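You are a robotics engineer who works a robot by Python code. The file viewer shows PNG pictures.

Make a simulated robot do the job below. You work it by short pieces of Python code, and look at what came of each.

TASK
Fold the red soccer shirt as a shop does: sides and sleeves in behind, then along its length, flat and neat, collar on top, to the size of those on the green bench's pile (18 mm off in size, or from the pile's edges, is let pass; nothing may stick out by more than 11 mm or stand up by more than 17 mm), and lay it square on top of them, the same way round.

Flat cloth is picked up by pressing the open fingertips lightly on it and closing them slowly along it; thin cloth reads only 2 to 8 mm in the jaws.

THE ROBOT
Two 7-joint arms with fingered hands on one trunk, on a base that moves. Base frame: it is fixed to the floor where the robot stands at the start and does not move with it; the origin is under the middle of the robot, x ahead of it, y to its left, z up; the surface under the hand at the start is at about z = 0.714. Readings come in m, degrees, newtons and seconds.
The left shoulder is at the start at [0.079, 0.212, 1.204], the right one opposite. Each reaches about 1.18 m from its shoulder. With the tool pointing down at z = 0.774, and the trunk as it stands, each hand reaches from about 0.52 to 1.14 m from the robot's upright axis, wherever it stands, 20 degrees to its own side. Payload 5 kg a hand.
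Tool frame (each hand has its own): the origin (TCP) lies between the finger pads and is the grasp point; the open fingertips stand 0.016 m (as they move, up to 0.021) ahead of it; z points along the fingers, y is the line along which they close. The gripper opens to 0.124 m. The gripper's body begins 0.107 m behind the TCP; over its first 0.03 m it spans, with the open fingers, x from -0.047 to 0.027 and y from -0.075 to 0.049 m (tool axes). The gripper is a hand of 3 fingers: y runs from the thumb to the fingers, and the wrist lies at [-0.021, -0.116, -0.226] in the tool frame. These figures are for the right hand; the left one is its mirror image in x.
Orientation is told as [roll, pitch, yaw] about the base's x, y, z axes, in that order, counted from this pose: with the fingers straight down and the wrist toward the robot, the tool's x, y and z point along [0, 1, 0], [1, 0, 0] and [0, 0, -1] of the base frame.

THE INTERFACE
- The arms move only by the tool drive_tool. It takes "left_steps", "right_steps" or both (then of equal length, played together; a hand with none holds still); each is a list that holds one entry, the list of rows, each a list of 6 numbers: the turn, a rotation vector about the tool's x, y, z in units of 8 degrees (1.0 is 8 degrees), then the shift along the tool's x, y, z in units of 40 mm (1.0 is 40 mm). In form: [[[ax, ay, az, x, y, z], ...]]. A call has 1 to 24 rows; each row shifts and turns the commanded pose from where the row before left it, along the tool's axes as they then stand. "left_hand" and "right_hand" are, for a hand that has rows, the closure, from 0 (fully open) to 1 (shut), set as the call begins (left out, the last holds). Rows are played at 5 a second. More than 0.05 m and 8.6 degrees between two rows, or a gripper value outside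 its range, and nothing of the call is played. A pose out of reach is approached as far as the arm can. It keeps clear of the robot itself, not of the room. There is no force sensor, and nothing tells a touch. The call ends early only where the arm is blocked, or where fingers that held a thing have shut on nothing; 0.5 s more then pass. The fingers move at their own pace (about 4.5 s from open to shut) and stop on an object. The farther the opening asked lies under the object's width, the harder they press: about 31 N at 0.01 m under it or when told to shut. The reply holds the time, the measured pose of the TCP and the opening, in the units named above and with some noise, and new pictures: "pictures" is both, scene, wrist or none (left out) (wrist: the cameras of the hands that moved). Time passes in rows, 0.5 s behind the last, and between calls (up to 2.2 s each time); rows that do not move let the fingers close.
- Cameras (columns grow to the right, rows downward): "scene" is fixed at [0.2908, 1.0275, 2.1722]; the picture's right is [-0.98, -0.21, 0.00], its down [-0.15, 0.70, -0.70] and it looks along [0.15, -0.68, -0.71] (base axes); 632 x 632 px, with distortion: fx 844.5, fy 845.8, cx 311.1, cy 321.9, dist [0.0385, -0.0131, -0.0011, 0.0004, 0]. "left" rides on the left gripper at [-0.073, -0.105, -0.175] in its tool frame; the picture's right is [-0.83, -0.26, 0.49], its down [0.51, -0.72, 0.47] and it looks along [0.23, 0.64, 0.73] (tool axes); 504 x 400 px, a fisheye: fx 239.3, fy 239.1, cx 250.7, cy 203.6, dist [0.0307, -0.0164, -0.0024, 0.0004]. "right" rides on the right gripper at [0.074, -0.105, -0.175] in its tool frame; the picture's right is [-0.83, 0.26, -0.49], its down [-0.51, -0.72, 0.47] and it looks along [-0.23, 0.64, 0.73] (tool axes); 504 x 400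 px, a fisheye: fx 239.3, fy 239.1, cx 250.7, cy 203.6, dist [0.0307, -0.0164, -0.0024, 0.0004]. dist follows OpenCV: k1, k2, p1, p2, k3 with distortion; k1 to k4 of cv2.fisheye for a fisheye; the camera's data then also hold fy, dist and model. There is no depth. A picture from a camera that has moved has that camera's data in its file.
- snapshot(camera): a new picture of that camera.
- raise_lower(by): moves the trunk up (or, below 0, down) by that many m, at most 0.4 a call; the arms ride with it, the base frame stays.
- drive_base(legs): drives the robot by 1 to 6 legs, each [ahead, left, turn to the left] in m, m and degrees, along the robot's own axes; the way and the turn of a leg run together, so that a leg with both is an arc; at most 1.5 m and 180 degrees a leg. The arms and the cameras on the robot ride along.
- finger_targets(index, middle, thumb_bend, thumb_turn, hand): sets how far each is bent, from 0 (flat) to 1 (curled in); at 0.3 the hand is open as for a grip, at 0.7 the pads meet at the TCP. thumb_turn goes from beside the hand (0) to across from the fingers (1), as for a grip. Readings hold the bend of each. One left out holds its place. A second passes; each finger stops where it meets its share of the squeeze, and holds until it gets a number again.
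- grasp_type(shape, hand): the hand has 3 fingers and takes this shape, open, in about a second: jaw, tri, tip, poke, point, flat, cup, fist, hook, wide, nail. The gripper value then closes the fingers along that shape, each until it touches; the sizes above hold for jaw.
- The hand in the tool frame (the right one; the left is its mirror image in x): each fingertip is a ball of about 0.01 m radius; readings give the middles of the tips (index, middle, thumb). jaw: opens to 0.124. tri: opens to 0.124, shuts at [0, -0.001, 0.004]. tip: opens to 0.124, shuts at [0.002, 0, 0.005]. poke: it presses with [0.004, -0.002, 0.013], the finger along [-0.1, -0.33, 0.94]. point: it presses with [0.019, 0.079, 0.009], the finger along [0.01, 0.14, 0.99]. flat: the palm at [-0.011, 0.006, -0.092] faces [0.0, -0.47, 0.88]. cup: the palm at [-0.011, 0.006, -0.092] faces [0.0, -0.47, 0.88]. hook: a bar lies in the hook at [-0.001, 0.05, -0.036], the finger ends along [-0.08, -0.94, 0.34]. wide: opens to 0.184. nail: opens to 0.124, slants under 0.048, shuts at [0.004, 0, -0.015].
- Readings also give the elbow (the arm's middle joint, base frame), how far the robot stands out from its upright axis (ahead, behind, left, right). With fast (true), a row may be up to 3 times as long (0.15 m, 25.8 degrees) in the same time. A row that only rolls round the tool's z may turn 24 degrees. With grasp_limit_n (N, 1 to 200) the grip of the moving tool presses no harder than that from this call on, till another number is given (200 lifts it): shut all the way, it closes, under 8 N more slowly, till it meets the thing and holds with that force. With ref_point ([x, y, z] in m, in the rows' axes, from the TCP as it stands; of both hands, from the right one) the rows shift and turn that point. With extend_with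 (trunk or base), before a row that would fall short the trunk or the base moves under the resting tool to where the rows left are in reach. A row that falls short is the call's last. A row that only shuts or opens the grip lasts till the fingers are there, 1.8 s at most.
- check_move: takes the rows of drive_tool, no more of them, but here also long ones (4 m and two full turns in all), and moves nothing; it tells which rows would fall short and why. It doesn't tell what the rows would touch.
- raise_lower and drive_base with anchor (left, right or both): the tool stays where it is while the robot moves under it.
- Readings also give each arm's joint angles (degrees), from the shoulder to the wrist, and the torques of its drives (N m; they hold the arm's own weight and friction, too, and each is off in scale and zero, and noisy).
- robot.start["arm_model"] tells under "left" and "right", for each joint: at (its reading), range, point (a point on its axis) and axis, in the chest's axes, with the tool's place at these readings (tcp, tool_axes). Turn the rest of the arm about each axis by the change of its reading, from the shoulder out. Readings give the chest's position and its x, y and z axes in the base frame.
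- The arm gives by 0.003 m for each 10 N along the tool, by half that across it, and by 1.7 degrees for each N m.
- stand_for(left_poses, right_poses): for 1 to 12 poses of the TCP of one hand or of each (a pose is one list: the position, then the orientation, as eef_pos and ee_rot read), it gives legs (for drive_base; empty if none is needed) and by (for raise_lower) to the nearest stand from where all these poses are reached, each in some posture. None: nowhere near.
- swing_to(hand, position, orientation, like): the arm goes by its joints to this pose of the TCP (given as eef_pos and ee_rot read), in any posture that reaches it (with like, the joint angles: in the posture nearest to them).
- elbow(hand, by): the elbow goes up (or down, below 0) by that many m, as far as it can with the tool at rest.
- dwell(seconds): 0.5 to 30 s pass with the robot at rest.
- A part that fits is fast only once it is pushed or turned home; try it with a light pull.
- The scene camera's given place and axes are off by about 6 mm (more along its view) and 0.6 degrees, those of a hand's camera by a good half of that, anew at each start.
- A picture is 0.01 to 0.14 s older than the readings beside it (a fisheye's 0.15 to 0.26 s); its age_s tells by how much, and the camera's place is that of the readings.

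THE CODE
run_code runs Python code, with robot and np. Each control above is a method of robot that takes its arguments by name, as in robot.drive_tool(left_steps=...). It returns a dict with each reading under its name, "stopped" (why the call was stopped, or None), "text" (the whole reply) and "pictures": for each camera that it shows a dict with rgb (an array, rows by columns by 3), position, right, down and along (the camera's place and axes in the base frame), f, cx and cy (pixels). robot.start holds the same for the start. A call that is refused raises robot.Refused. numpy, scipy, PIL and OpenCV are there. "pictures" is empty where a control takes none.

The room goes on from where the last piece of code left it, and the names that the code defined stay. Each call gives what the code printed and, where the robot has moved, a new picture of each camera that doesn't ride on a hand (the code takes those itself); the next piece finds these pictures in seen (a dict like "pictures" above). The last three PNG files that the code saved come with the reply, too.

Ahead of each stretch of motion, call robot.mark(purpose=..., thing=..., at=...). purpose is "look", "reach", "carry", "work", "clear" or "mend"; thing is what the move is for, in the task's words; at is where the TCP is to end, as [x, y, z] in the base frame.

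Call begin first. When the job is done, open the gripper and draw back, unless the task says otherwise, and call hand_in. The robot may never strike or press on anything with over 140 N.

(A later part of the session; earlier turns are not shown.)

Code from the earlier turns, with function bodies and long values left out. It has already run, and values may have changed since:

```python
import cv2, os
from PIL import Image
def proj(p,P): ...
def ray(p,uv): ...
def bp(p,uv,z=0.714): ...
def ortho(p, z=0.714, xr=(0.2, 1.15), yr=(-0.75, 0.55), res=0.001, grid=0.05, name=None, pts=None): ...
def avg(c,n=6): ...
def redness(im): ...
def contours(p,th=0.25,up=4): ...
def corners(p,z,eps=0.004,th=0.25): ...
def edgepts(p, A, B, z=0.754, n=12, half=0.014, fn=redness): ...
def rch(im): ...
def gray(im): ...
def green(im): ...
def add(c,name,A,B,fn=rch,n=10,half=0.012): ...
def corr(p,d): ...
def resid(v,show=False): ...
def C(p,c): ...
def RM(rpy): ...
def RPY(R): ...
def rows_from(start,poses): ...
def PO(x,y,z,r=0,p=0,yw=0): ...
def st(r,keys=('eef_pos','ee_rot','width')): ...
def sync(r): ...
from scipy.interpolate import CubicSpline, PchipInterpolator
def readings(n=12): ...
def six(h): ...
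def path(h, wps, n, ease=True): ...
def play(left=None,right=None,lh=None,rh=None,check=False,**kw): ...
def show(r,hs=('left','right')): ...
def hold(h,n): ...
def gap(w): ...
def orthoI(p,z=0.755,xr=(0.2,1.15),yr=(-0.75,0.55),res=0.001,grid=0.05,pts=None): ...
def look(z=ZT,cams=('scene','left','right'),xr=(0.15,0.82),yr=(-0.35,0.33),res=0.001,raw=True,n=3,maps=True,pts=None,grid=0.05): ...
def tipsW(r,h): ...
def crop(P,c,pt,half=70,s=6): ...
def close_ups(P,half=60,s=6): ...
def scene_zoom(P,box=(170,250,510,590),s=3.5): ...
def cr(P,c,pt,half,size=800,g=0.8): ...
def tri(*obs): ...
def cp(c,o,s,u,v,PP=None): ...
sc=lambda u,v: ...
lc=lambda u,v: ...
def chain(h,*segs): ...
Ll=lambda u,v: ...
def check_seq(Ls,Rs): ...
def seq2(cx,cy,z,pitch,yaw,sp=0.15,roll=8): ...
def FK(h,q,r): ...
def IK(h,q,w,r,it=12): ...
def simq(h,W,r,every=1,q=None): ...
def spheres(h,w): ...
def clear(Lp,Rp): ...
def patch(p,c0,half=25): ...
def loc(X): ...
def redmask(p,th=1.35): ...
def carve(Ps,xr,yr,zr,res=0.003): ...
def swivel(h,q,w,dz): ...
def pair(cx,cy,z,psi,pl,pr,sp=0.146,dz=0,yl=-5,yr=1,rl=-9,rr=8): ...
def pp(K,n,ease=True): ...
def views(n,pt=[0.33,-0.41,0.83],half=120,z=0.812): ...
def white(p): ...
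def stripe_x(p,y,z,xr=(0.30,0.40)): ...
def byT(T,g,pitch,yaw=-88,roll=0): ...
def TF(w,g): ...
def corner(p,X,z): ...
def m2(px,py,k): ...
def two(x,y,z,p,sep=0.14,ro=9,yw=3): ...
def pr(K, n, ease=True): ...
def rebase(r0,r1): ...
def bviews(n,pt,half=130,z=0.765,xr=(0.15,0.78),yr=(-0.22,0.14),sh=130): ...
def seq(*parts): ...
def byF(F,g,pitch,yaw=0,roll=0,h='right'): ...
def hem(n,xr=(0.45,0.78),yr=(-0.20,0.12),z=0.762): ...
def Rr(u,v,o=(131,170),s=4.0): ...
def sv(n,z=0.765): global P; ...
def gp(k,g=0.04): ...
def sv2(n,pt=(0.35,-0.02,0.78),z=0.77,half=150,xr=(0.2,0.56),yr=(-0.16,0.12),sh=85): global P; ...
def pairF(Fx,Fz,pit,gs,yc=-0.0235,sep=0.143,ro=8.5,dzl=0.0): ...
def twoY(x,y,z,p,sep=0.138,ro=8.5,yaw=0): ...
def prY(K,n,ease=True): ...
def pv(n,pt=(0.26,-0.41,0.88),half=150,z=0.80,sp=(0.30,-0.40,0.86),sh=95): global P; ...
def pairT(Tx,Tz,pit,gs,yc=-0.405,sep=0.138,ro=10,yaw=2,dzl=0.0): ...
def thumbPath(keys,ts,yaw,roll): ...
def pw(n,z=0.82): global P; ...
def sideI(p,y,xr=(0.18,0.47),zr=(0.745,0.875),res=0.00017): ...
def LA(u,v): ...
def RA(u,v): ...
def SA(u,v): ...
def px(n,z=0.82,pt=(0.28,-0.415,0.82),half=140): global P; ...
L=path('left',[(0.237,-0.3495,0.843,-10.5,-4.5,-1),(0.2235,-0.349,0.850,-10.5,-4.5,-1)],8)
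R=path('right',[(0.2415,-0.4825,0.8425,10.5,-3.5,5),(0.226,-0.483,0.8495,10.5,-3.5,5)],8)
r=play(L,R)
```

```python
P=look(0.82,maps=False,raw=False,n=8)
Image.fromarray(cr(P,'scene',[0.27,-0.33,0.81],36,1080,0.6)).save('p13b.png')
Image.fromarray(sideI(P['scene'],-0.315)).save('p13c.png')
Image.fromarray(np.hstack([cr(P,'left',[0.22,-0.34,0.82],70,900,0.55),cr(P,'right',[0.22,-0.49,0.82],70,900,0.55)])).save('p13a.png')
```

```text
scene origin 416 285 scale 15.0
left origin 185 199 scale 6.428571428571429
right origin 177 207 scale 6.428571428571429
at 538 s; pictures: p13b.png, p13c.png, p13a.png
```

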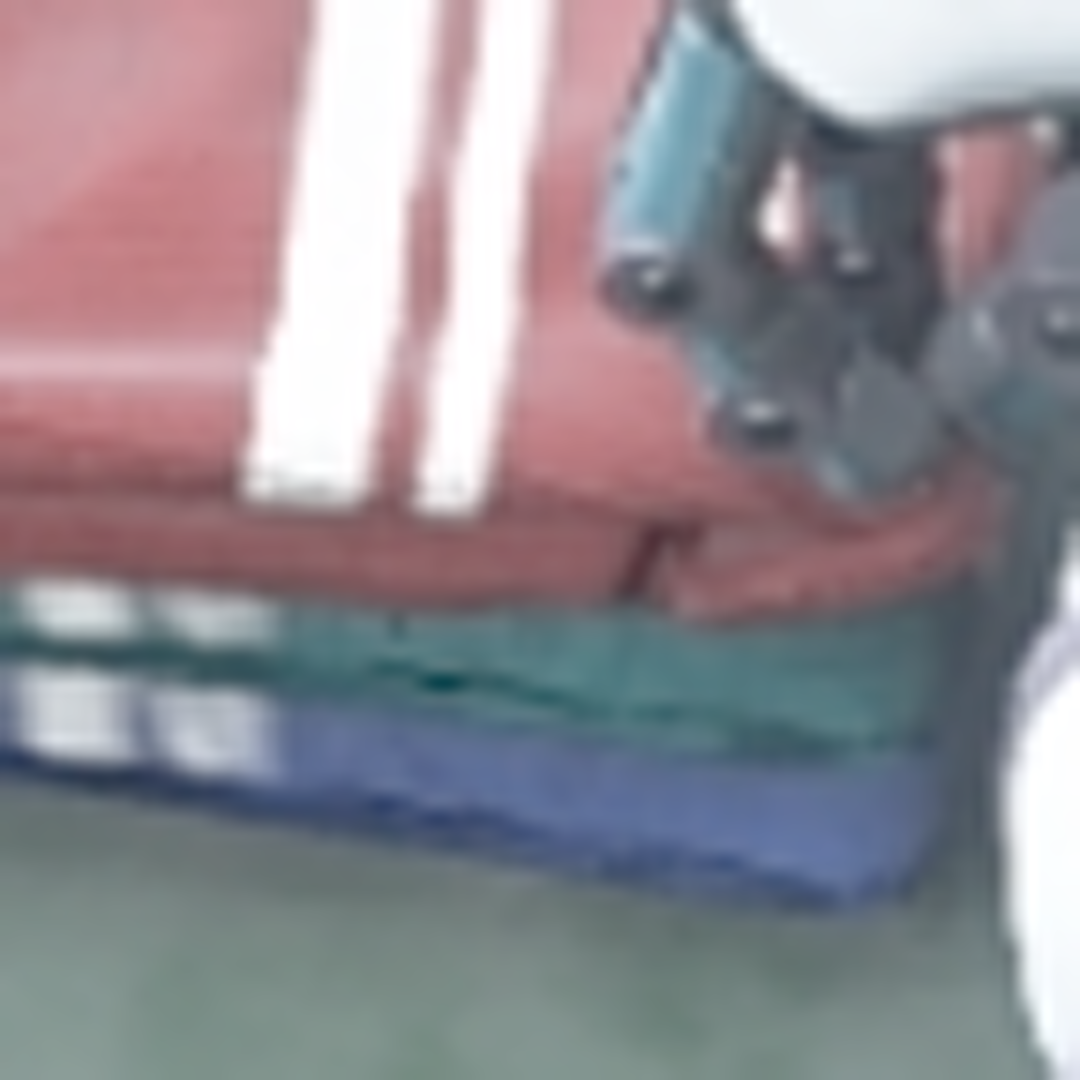

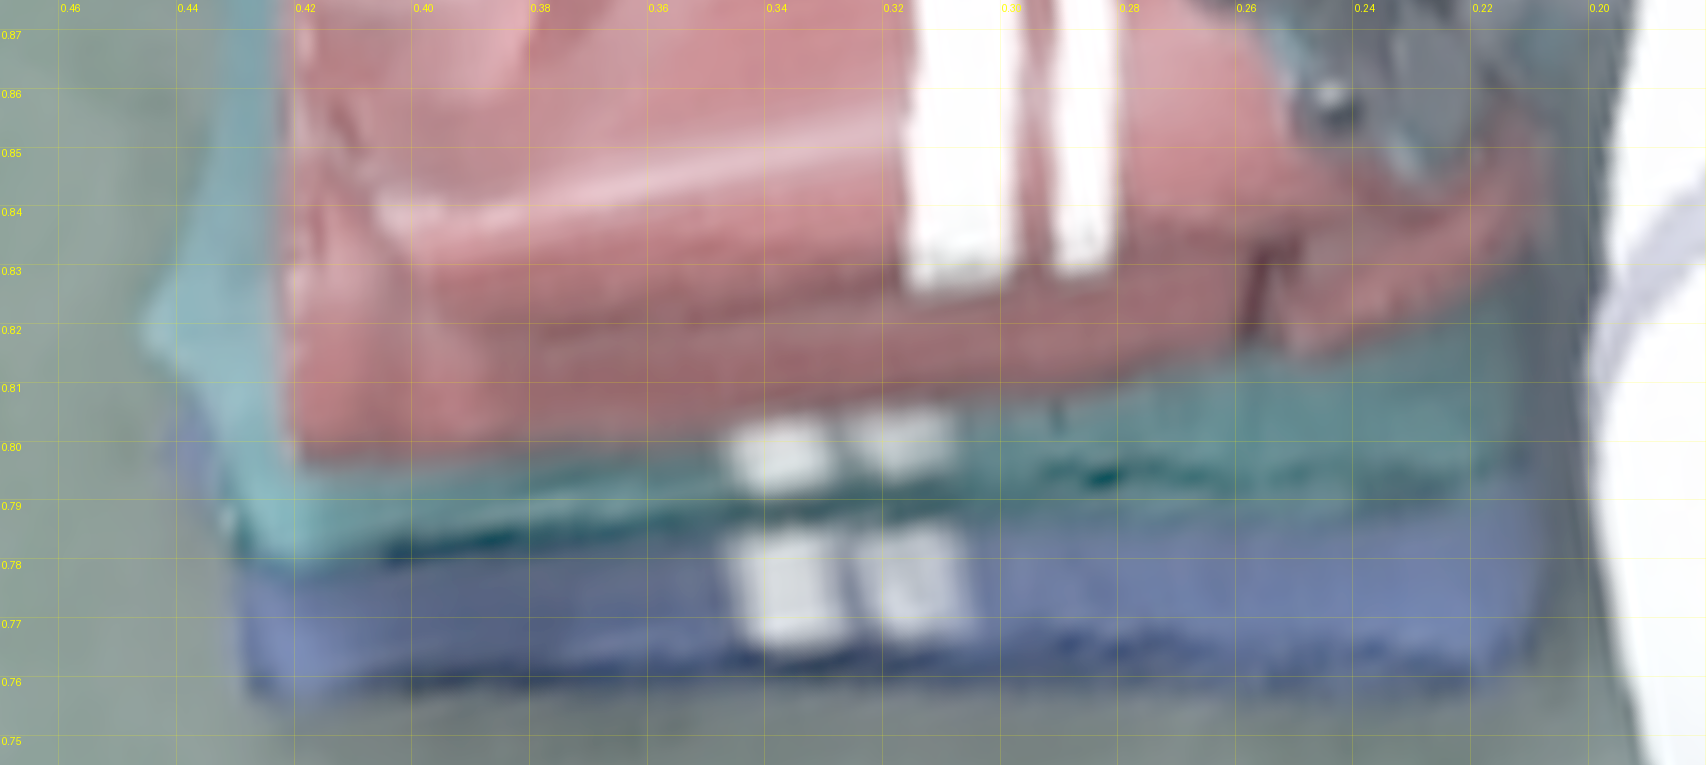

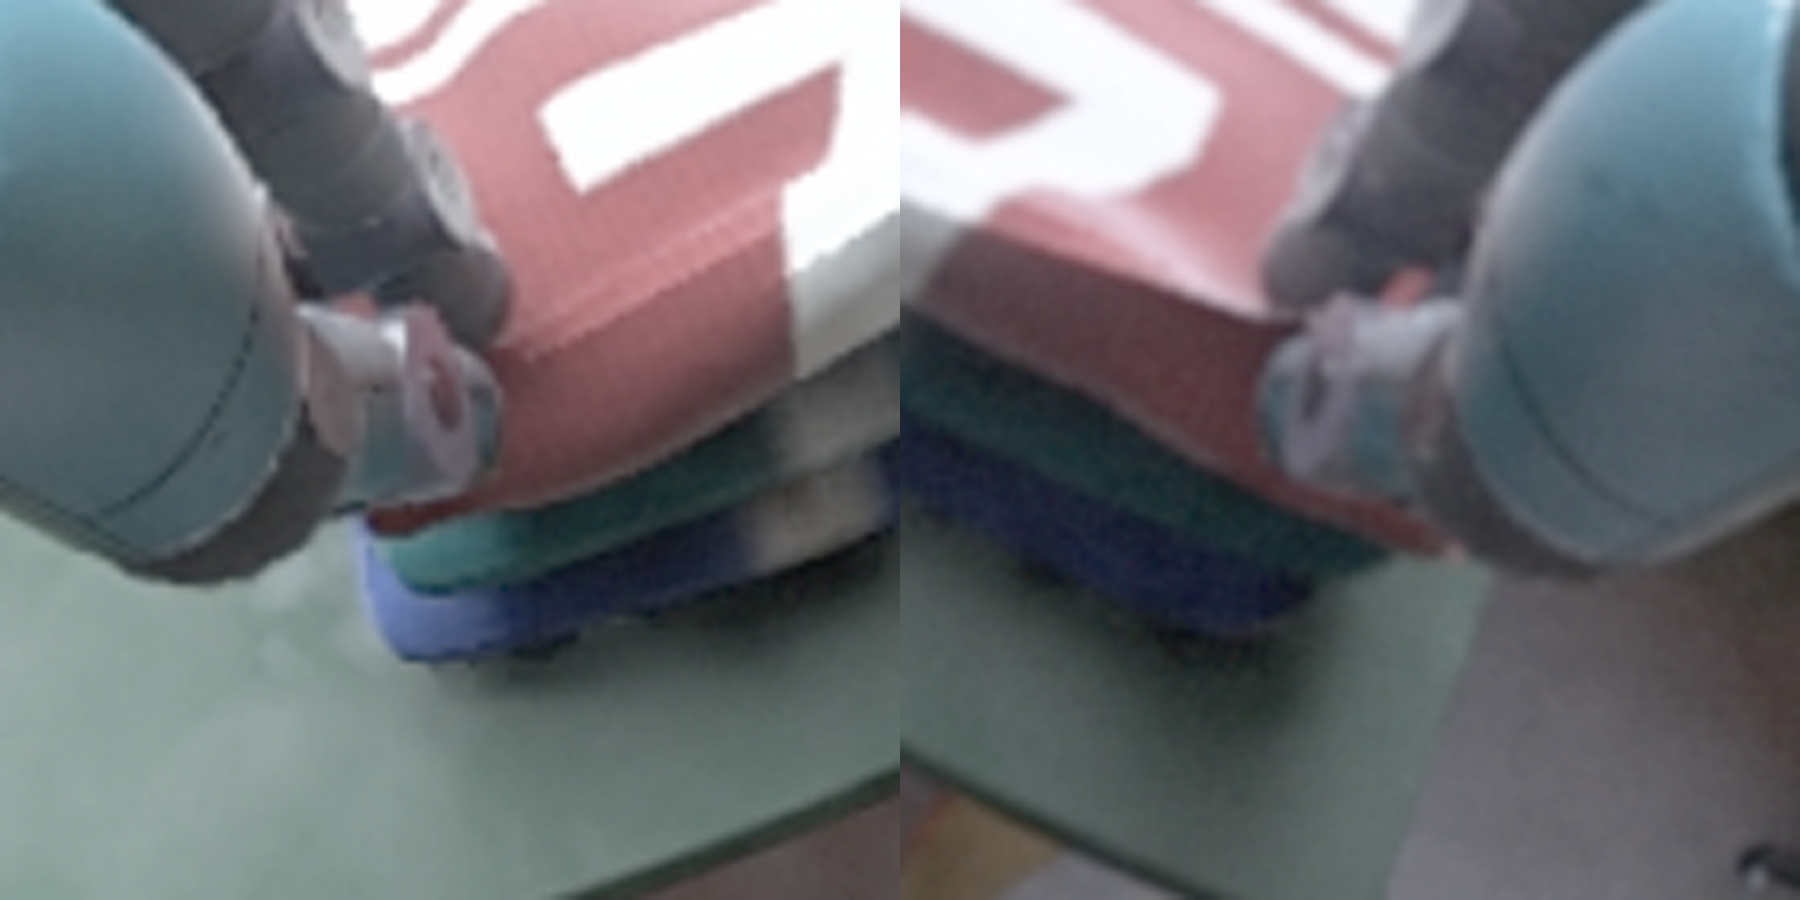

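```python
S=robot.start['pictures']; print(S.keys())
p0=C(S['scene'],'scene')
Image.fromarray(orthoI(p0,0.758,(0.15,0.82),(-0.56,0.40),0.0007,0.05)).save('p14a.png')
import glob,os
print(sorted(glob.glob('/workdir/runs/start0/p*.png'),key=os.path.getmtime)[-40:], os.getcwd())
```

```text
dict_keys(['scene', 'right', 'left'])
['/workdir/runs/start0/p1a.png', '/workdir/runs/start0/p1b.png', '/workdir/runs/start0/p1c.png', '/workdir/runs/start0/p2a.png', '/workdir/runs/start0/p2b.png', '/workdir/runs/start0/p2c.png', '/workdir/runs/start0/p3a.png', '/workdir/runs/start0/p3b.png', '/workdir/runs/start0/p3c.png', '/workdir/runs/start0/p4a.png', '/workdir/runs/start0/p4b.png', '/workdir/runs/start0/p4c.png', '/workdir/runs/start0/p5a.png', '/workdir/runs/start0/p5b.png', '/workdir/runs/start0/p5c.png', '/workdir/runs/start0/p6a.png', '/workdir/runs/start0/p6b.png', '/workdir/runs/start0/p6c.png', '/workdir/runs/start0/p7a.png', '/workdir/runs/start0/p7b.png', '/workdir/runs/start0/p7c.png', '/workdir/runs/start0/p8a.png', '/workdir/runs/start0/p8b.png', '/workdir/runs/start0/p8c.png', '/workdir/runs/start0/p9a.png', '/workdir/runs/start0/p9b.png', '/workdir/runs/start0/p9c.png', '/workdir/runs/start0/p10a.png', '/workdir/runs/start0/p10b.png', '/workdir/runs/start0/p10c.png', '/workdir/runs/start0/p11a.png', '/workdir/runs/start0/p11b.png', '/workdir/runs/start0/p11c.png', '/workdir/runs/start0/p12a.png', '/workdir/runs/start0/p12b.png', '/workdir/runs/start0/p12c.png', '/workdir/runs/start0/p13b.png', '/workdir/runs/start0/p13c.png', '/workdir/runs/start0/p13a.png', '/workdir/runs/start0/p14a.png'] /workdir/runs/start0
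at 538 s; pictures: p14a.png
```

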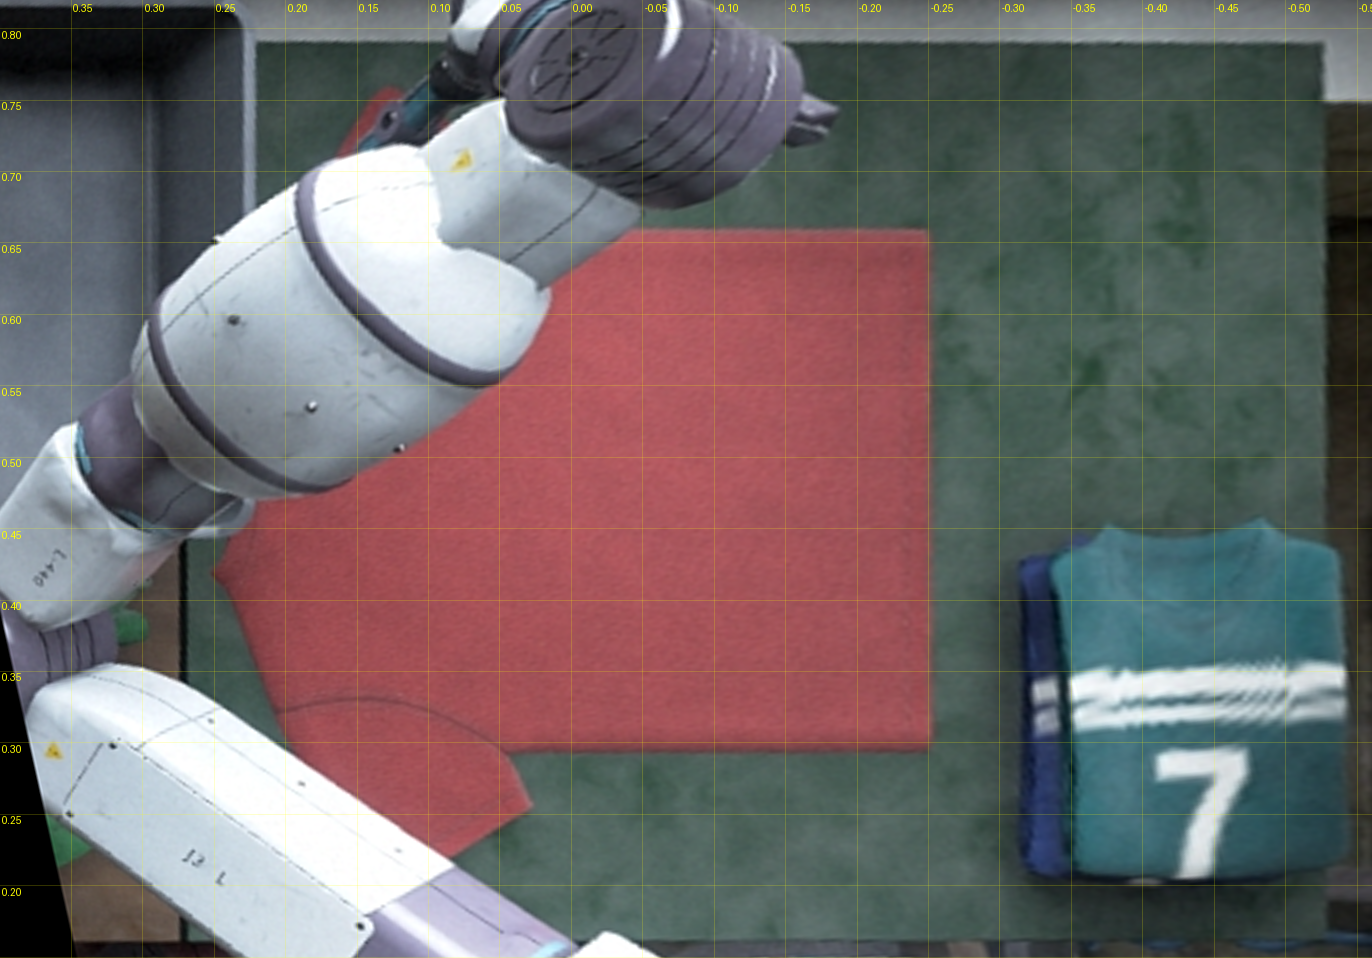

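```python
def keyP(h,keys,n):
    K=np.array([[0]+list(six(h))]+keys,float); return PchipInterpolator(K[:,0],K[:,1:])(np.arange(1,n+1))
L=keyP('left',[[4,0.2245,-0.349,0.853,-10.5,10,-1],[8,0.2245,-0.349,0.854,-10.5,10,-1],[12,0.235,-0.347,0.875,-10.5,7,-1],[19,0.315,-0.338,0.895,-12,0,-1]],19)
R=keyP('right',[[4,0.227,-0.483,0.8525,10.5,11,5],[8,0.227,-0.483,0.8535,10.5,11,5],[12,0.238,-0.481,0.875,10.5,8,5],[19,0.320,-0.472,0.895,12,0,5]],19)
play(L,R,check=True); print(clear(L,R))
print(simq('left',L,r,4)); print(simq('right',R,r,4))
```

```text
left_steps max step 0.017 5.3
right_steps max step 0.017 5.3
['every row is in reach']
[np.float64(0.019), np.float64(0.017), np.float64(0.016), np.float64(0.016), np.float64(0.016), np.float64(0.016), np.float64(0.016), np.float64(0.016), np.float64(0.016), np.float64(0.016), np.float64(0.016), np.float64(0.017), np.float64(0.017), np.float64(0.018), np.float64(0.02), np.float64(0.022), np.float64(0.024), np.float64(0.027), np.float64(0.029)]
left [  0.224  -0.349   0.851 -10.5     0.824  -1.   ] q [ 69.  -3. -89. 104.  13. -98.  99.] e 0.0 elb [0.19 0.15 1.  ] wr [ 0.11 -0.28  1.07]
left [  0.224  -0.349   0.853 -10.5    10.     -1.   ] q [ 68.  -3. -84. 102.  22. -98.  96.] e 0.0 elb [0.18 0.15 1.  ] wr [ 0.15 -0.29  1.09]
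left [  0.225  -0.349   0.857 -10.5     9.69   -1.   ] q [ 69.  -3. -84. 102.  22. -98.  96.] e 0.0 elb [0.19 0.15 1.  ] wr [ 0.15 -0.29  1.09]
left [  0.24   -0.346   0.879 -10.54    6.133  -1.   ] q [ 71.  -3. -84. 104.  20. -99.  96.] e 0.0 elb [0.2  0.15 1.02] wr [ 0.15 -0.28  1.11]
left [  0.283  -0.341   0.891 -11.345   2.225  -1.   ] q [ 73.  -2. -84. 102.  19. -96.  95.] e 0.0 elb [0.21 0.16 1.03] wr [ 0.18 -0.27  1.11]
left [  0.315  -0.338   0.895 -12.     -0.     -1.   ] q [ 74.  -1. -83. 101.  18. -93.  94.] e 0.0 elb [0.22 0.17 1.04] wr [ 0.2  -0.27  1.11]
[ 74.0729  -0.5935 -83.1139 100.8622  17.7206 -93.0237  93.6102]
right [ 0.226 -0.483  0.85  10.5    1.824  5.   ] q [ 57.  99. -77. 121.  55. -18.  43.] e 0.0 elb [-0.2  -0.69  1.35] wr [ 0.12 -0.55  1.07]
right [ 0.227 -0.483  0.853 10.5   11.     5.   ] q [ 56.  96. -71. 119.  72. -30.  30.] e 0.0 elb [-0.18 -0.69  1.33] wr [ 0.16 -0.55  1.09]
right [ 0.228 -0.483  0.856 10.5   10.698  5.   ] q [ 56.  96. -71. 119.  72. -30.  30.] e 0.0 elb [-0.18 -0.69  1.33] wr [ 0.16 -0.55  1.09]
right [ 0.244 -0.48   0.879 10.54   7.074  5.   ] q [ 57.  97. -70. 120.  71. -28.  31.] e 0.0 elb [-0.19 -0.69  1.34] wr [ 0.16 -0.55  1.11]
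right [ 0.288 -0.475  0.891 11.345  2.644  5.   ] q [ 59.  95. -69. 118.  71. -27.  31.] e 0.0 elb [-0.17 -0.69  1.32] wr [ 0.19 -0.55  1.11]
right [ 0.32  -0.472  0.895 12.     0.     5.   ] q [ 60.  92. -68. 115.  71. -26.  31.] e 0.0 elb [-0.16 -0.69  1.31] wr [ 0.21 -0.55  1.11]
[ 59.6054  91.9428 -67.7278 115.4156  70.8095 -26.1452  30.9462]
at 538 s; pictures: scene
```

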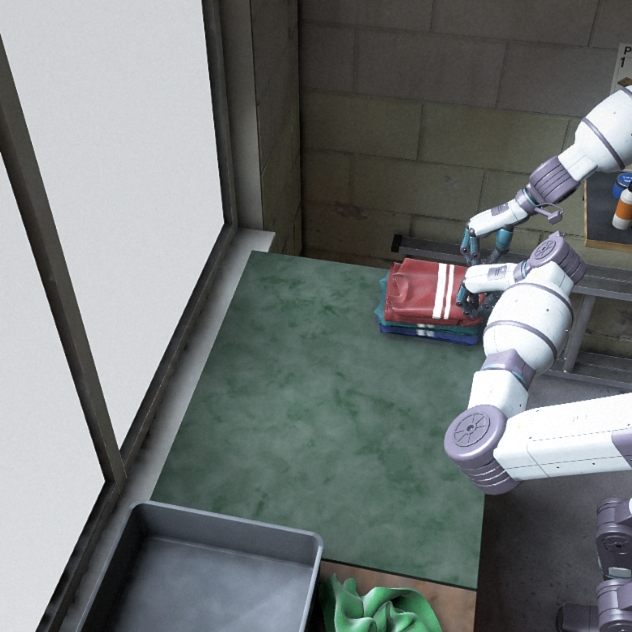

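```python
robot.mark(purpose='clear',thing='fold end of the red shirt',at=[0.25,-0.345,0.885])
L=keyP('left',[[4,0.2245,-0.349,0.853,-10.5,10,-1],[8,0.2245,-0.349,0.854,-10.5,10,-1],[12,0.232,-0.347,0.873,-10.5,8,-1],[15,0.255,-0.343,0.89,-11,4,-1]],15)
R=keyP('right',[[4,0.227,-0.483,0.8525,10.5,11,5],[8,0.227,-0.483,0.8535,10.5,11,5],[12,0.235,-0.481,0.873,10.5,9,5],[15,0.259,-0.477,0.89,11,5,5]],15)
r=play(L,R,lh=gap(0.08),rh=gap(0.08)); show(r)
px(15)
```

```text
t 541.6 None
left cmd [ 0.255 -0.343  0.89 ] [-11.   4.  -1.] | is [0.2553, -0.3434, 0.892] [-11.3, 4.0, -1.0] w 0.0803
   tips [[-0.008, 0.0505, 0.0044], [0.0161, 0.0491, 0.005], [-0.0007, -0.0506, 0.0041]] bend [0.44, 0.44, 0.44, 0.99]
   q [77.4, -2.0, -88.4, 104.3, 24.4, -96.1, 101.6] tau [24.76, -11.74, 19.11, 5.99, -1.22, 0.31, 0.41] elb [0.228, 0.1571, 1.0591]
right cmd [ 0.259 -0.477  0.89 ] [11.  5.  5.] | is [0.2585, -0.4761, 0.8911] [10.9, 5.1, 4.8] w 0.08
   tips [[0.0077, 0.0497, 0.005], [-0.0164, 0.0503, 0.0049], [0.0003, -0.0514, 0.0038]] bend [0.44, 0.44, 0.44, 0.99]
   q [62.8, 96.9, -73.8, 120.5, 70.7, -28.4, 31.9] tau [11.51, 27.22, 16.17, 2.09, -0.03, 1.37, 0.08] elb [-0.1902, -0.6911, 1.3359]
left origin 177 87 scale 3.2857142857142856
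right origin 55 95 scale 3.2857142857142856
scene origin 363 226 scale 7.0
left [[0.3053, -0.353, 0.8857], [0.304, -0.3294, 0.8805], [0.2045, -0.344, 0.8917]] [ 0.1618 -0.3766  1.0846]
right [[0.3068, -0.4635, 0.8832], [0.309, -0.4871, 0.8787], [0.2071, -0.4794, 0.892]] [ 0.1694 -0.4465  1.0841]
at 542 s; pictures: scene, p15a.png, p15b.png, p15c.png
```

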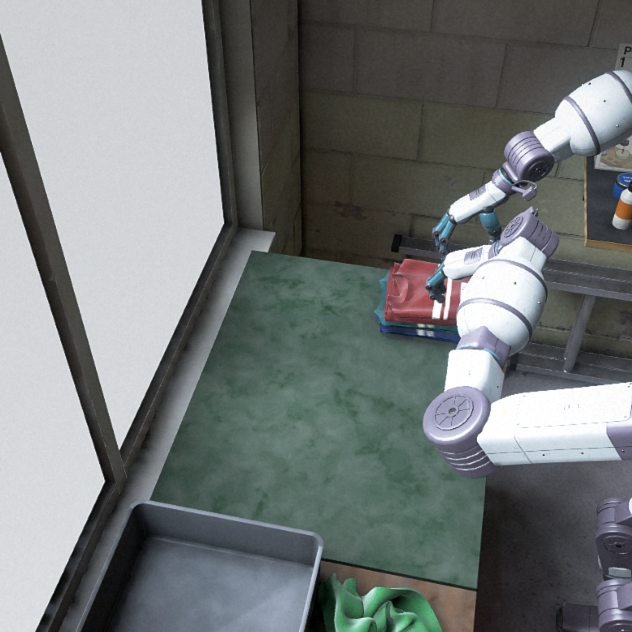

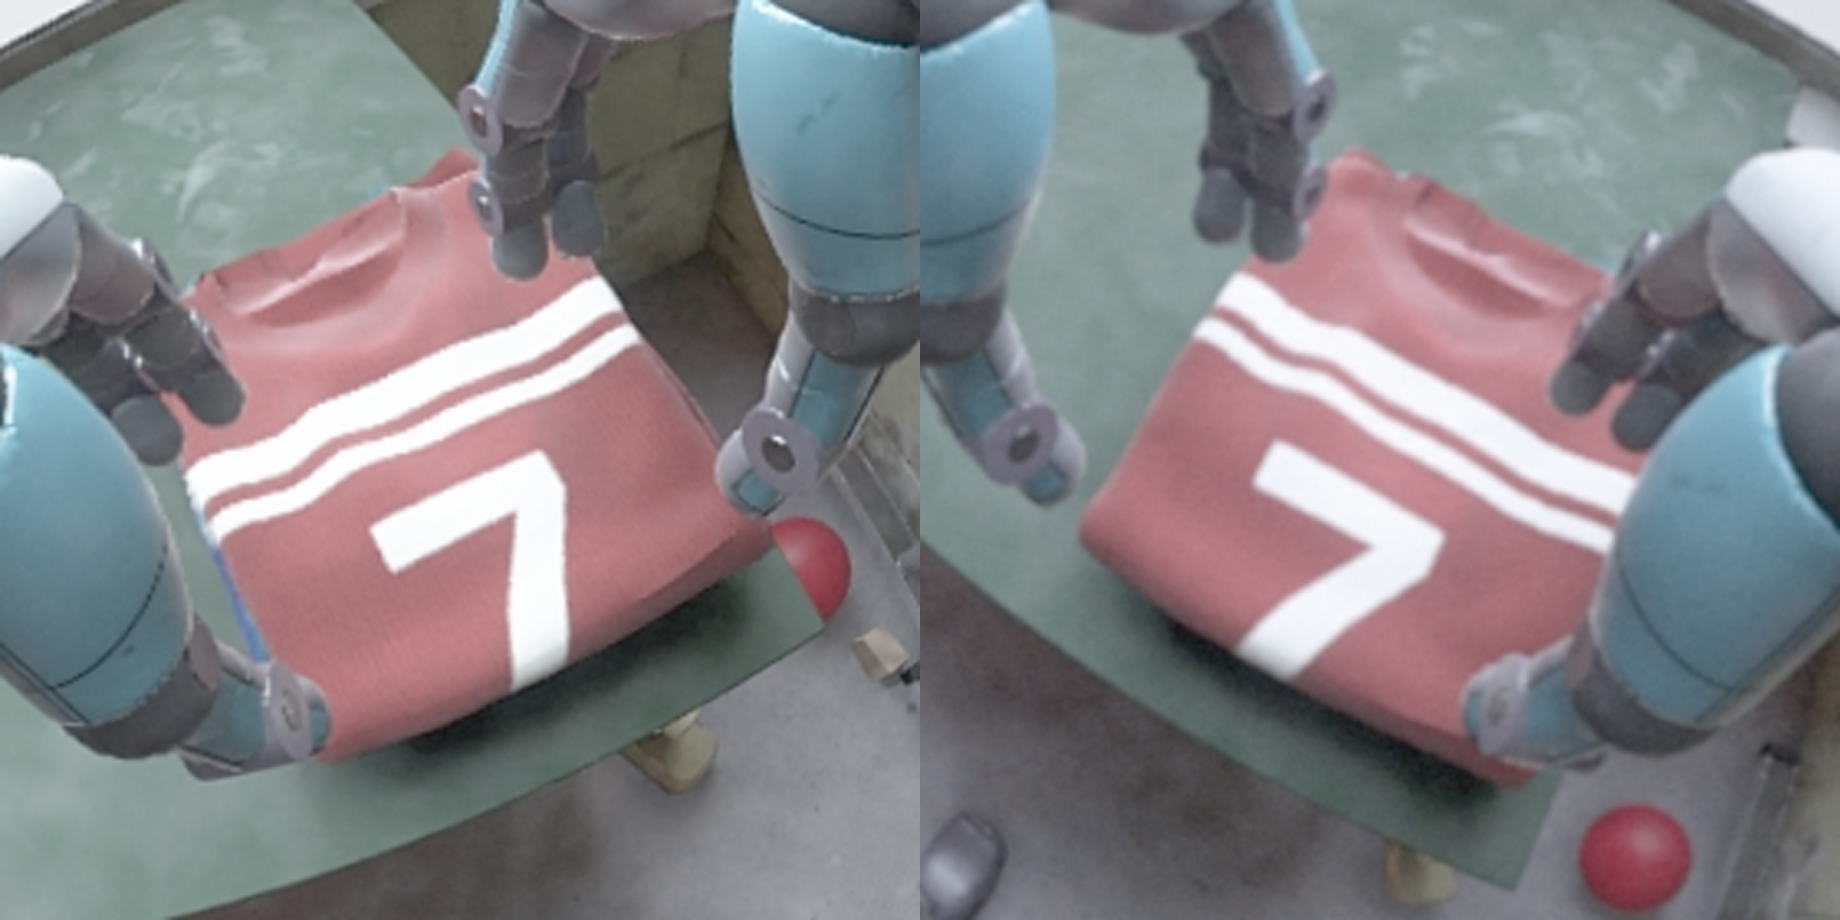

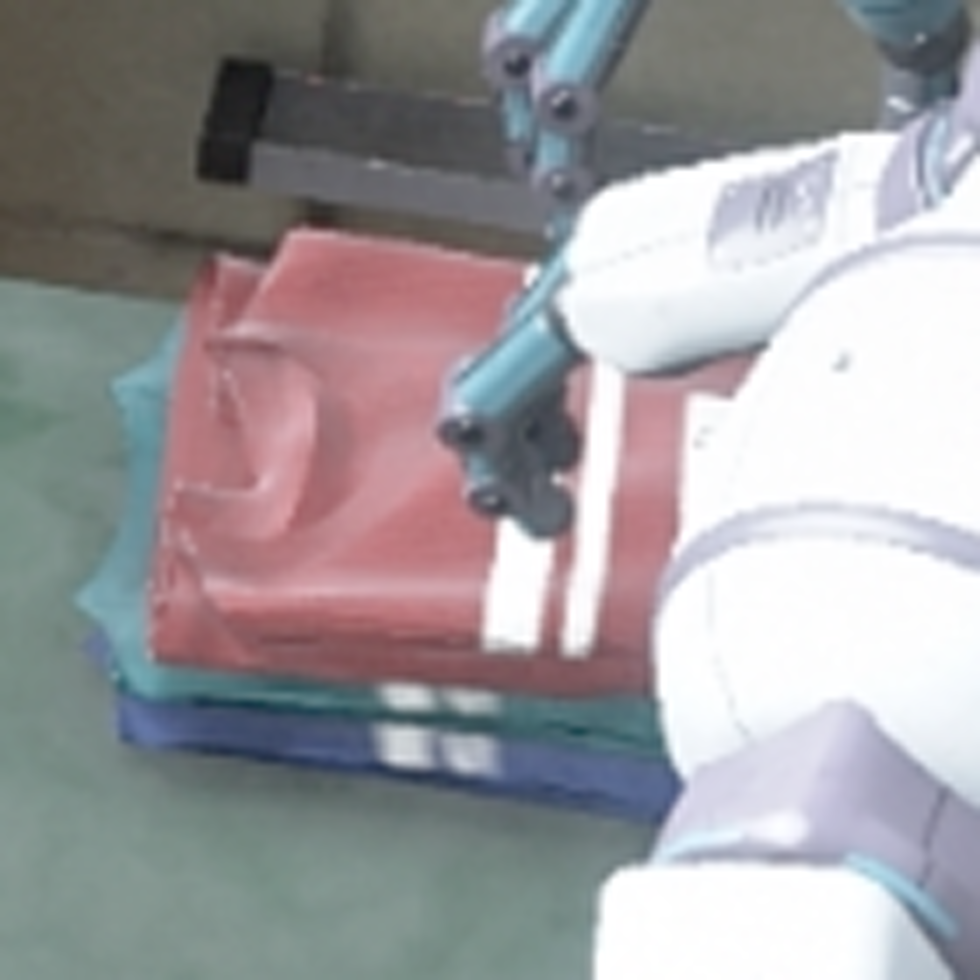

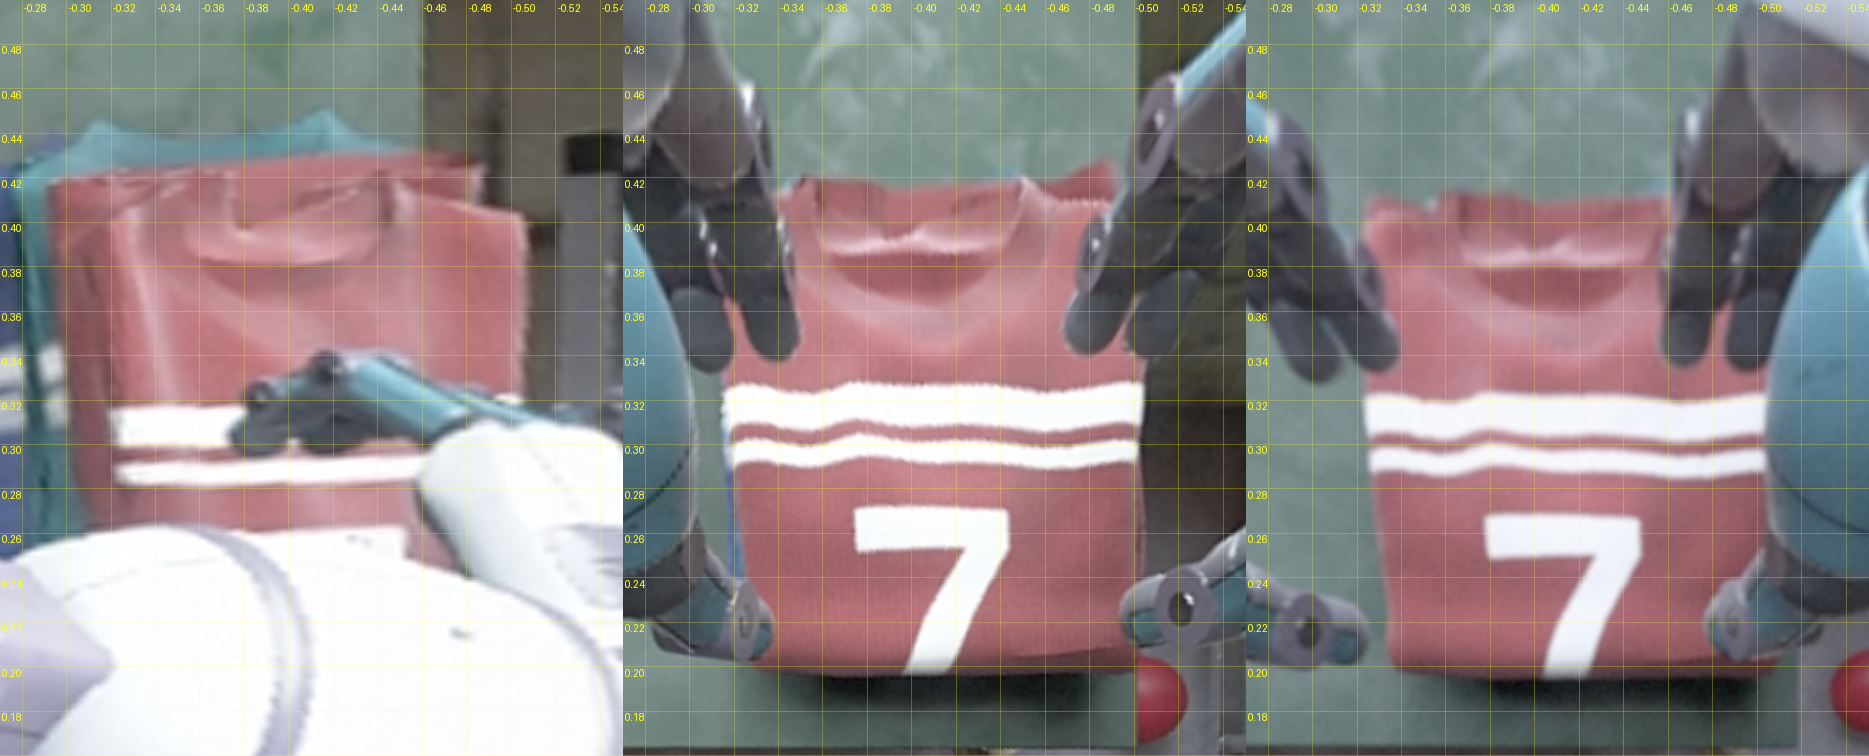

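```python
P=look(0.82,maps=False,raw=False,n=8)
from scipy import ndimage as ndi
def ortho0(p,z,xr,yr,res):
    xs=np.arange(xr[1],xr[0],-res); ys=np.arange(yr[1],yr[0],-res); X,Y=np.meshgrid(xs,ys,indexing='ij')
    uv=proj(p,np.stack([X,Y,np.full_like(X,z)],-1)).astype(np.float32)
    return cv2.remap(p['rgb'].astype(np.float32),uv[...,0],uv[...,1],cv2.INTER_CUBIC),xs,ys
# centre of the white stem in both cameras vs. x, for several planes
def stem(z,x):
    out=[]
    for c in('left','right'):
        im,xs,ys=ortho0(P[c],z,(x-0.0011,x+0.001),(-0.47,-0.36),0.0004)
        g=im[...,1].mean(0); lo,hi=np.percentile(g,10),g.max(); m=g>(lo+hi)/2
        out.append((ys[m].max(),ys[m].min()))
    return np.array(out)
for x in [0.262,0.256,0.245,0.235,0.225,0.215,0.208,0.203,0.199]:
    zs=np.arange(0.77,0.86,0.002); d=[np.diff(stem(z,x).mean(1))[0] for z in zs]
    i=np.argmin(np.abs(d)); print(x,zs[i].round(3),stem(zs[i],x).round(4).tolist())
Image.fromarray(np.hstack([cr(P,'left',[0.21,-0.44,0.81],70,900,0.5),cr(P,'right',[0.21,-0.38,0.81],70,900,0.5)])).save('p16a.png')
```

```text
0.262 0.806 [[-0.3744, -0.4468], [-0.3744, -0.4468]]
0.256 0.796 [[-0.4248, -0.446], [-0.4244, -0.4464]]
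0.245 0.794 [[-0.4184, -0.44], [-0.418, -0.4404]]
0.235 0.794 [[-0.4124, -0.4352], [-0.4124, -0.4348]]
0.225 0.796 [[-0.4072, -0.4304], [-0.4072, -0.43]]
0.215 0.796 [[-0.4036, -0.426], [-0.4036, -0.4264]]
0.208 0.792 [[-0.4016, -0.4232], [-0.4012, -0.4236]]
0.203 0.784 [[-0.3988, -0.4204], [-0.3984, -0.4208]]
0.199 0.786 [[-0.3896, -0.4344], [-0.3984, -0.42]]
left origin 292 201 scale 6.428571428571429
right origin 70 203 scale 6.428571428571429
at 542 s; pictures: p16a.png
```

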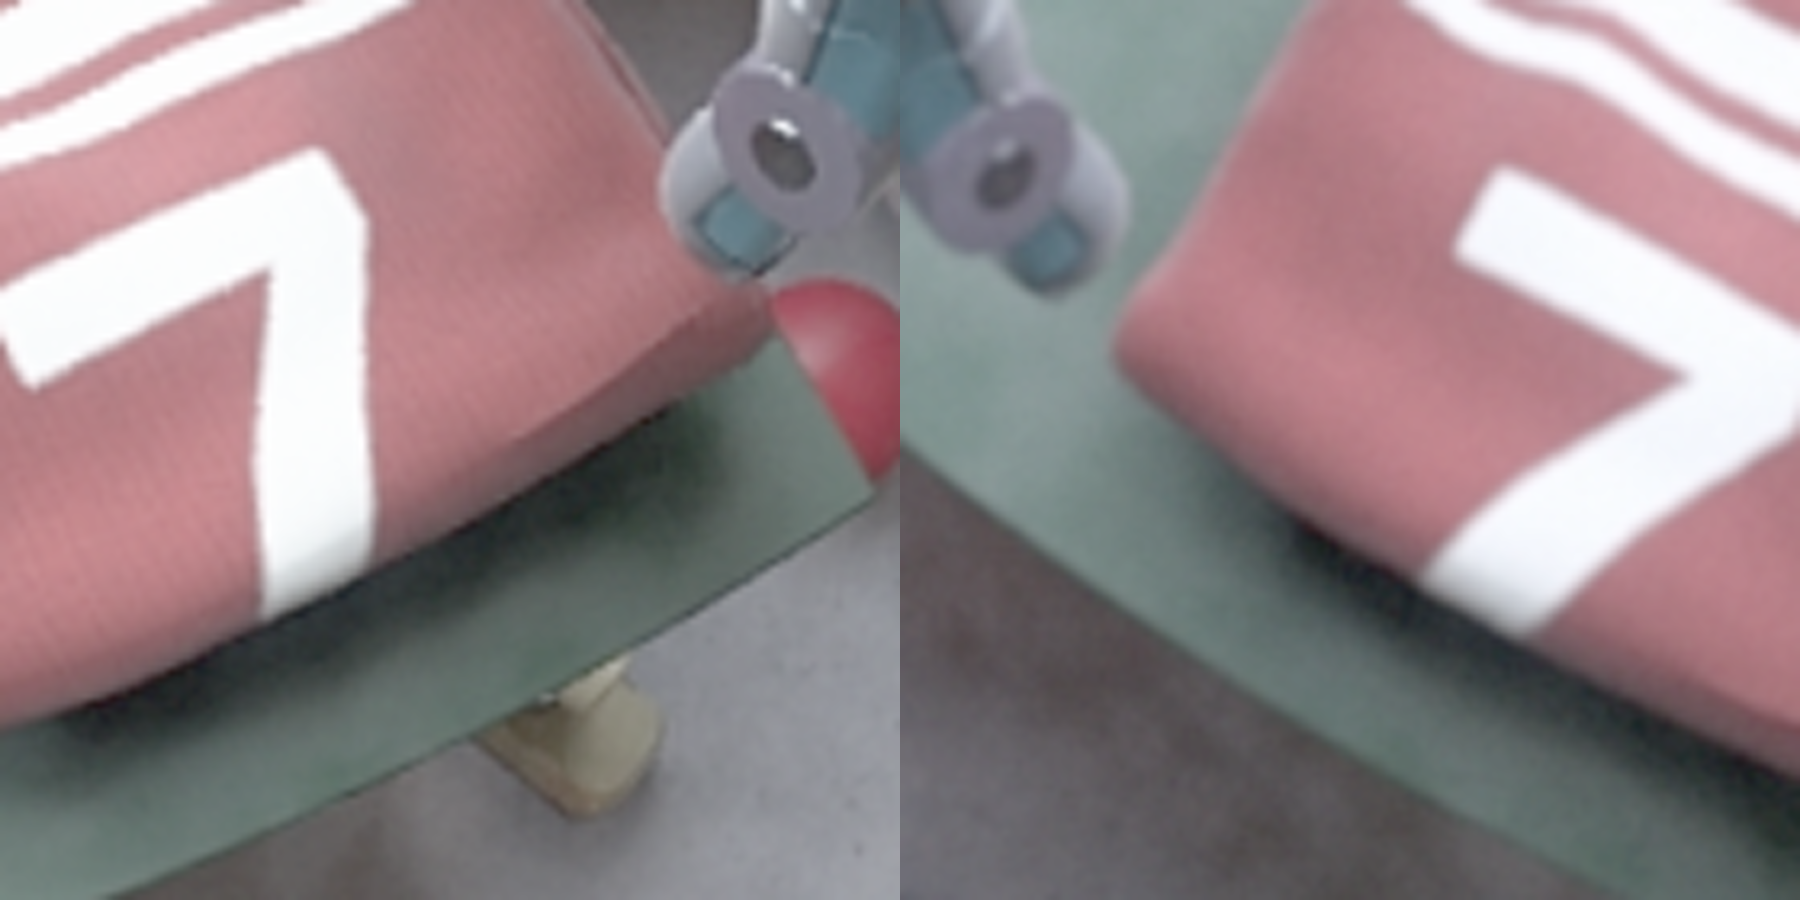

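```python
fs=sorted(glob.glob('/workdir/runs/start0/*.png'),key=os.path.getmtime)
print([os.path.basename(f) for f in fs[-130:]])
```

```text
['h1.png', 'w14.png', 'h2.png', 'h3.png', 'w15.png', 'w16.png', 'hands.png', 'w17.png', 'w18.png', 'w19.png', 'w20.png', 'w21.png', 'w22.png', 'w23.png', 'w24.png', 'w25.png', 'w26.png', 'w27.png', 'w28.png', 'w29.png', 'w30.png', 'w31.png', 'w32.png', 'w33.png', 'w34.png', 'w35.png', 'w36.png', 'w37.png', 'w38.png', 'w39.png', 'w40.png', 'w41.png', 'w42.png', 'w43.png', 'w44.png', 'w45.png', 'w46.png', 'w47.png', 'w48.png', 'w49.png', 'w50.png', 'w51.png', 'x1a.png', 'x1b.png', 'x1c.png', 'x2a.png', 'x2b.png', 'x2c.png', 'x3a.png', 'x3b.png', 'x3c.png', 'x4a.png', 'x4b.png', 'h4.png', 'x5a.png', 'x5b.png', 'x6a.png', 'x6b.png', 'y1a.png', 'y1b.png', 'y1c.png', 'y2a.png', 'y2b.png', 'y2c.png', 'w52.png', 'w53.png', 'y3a.png', 'y3b.png', 'y3c.png', 'y4a.png', 'y4b.png', 'y4c.png', 'y5a.png', 'y5b.png', 'y5c.png', 'y6a.png', 'y6b.png', 'y6c.png', 'y7a.png', 'y7b.png', 'y7c.png', 'w54.png', 'w55.png', 'p1a.png', 'p1b.png', 'p1c.png', 'w56.png', 'w57.png', 'p2a.png', 'p2b.png', 'p2c.png', 'p3a.png', 'p3b.png', 'p3c.png', 'p4a.png', 'p4b.png', 'p4c.png', 'p5a.png', 'p5b.png', 'p5c.png', 'p6a.png', 'p6b.png', 'p6c.png', 'p7a.png', 'p7b.png', 'p7c.png', 'p8a.png', 'p8b.png', 'p8c.png', 'w58.png', 'p9a.png', 'p9b.png', 'p9c.png', 'p10a.png', 'p10b.png', 'p10c.png', 'p11a.png', 'p11b.png', 'p11c.png', 'p12a.png', 'p12b.png', 'p12c.png', 'p13b.png', 'p13c.png', 'p13a.png', 'p14a.png', 'p15a.png', 'p15b.png', 'p15c.png', 'p16a.png']
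at 542 s; pictures: none, as the robot has not moved
```

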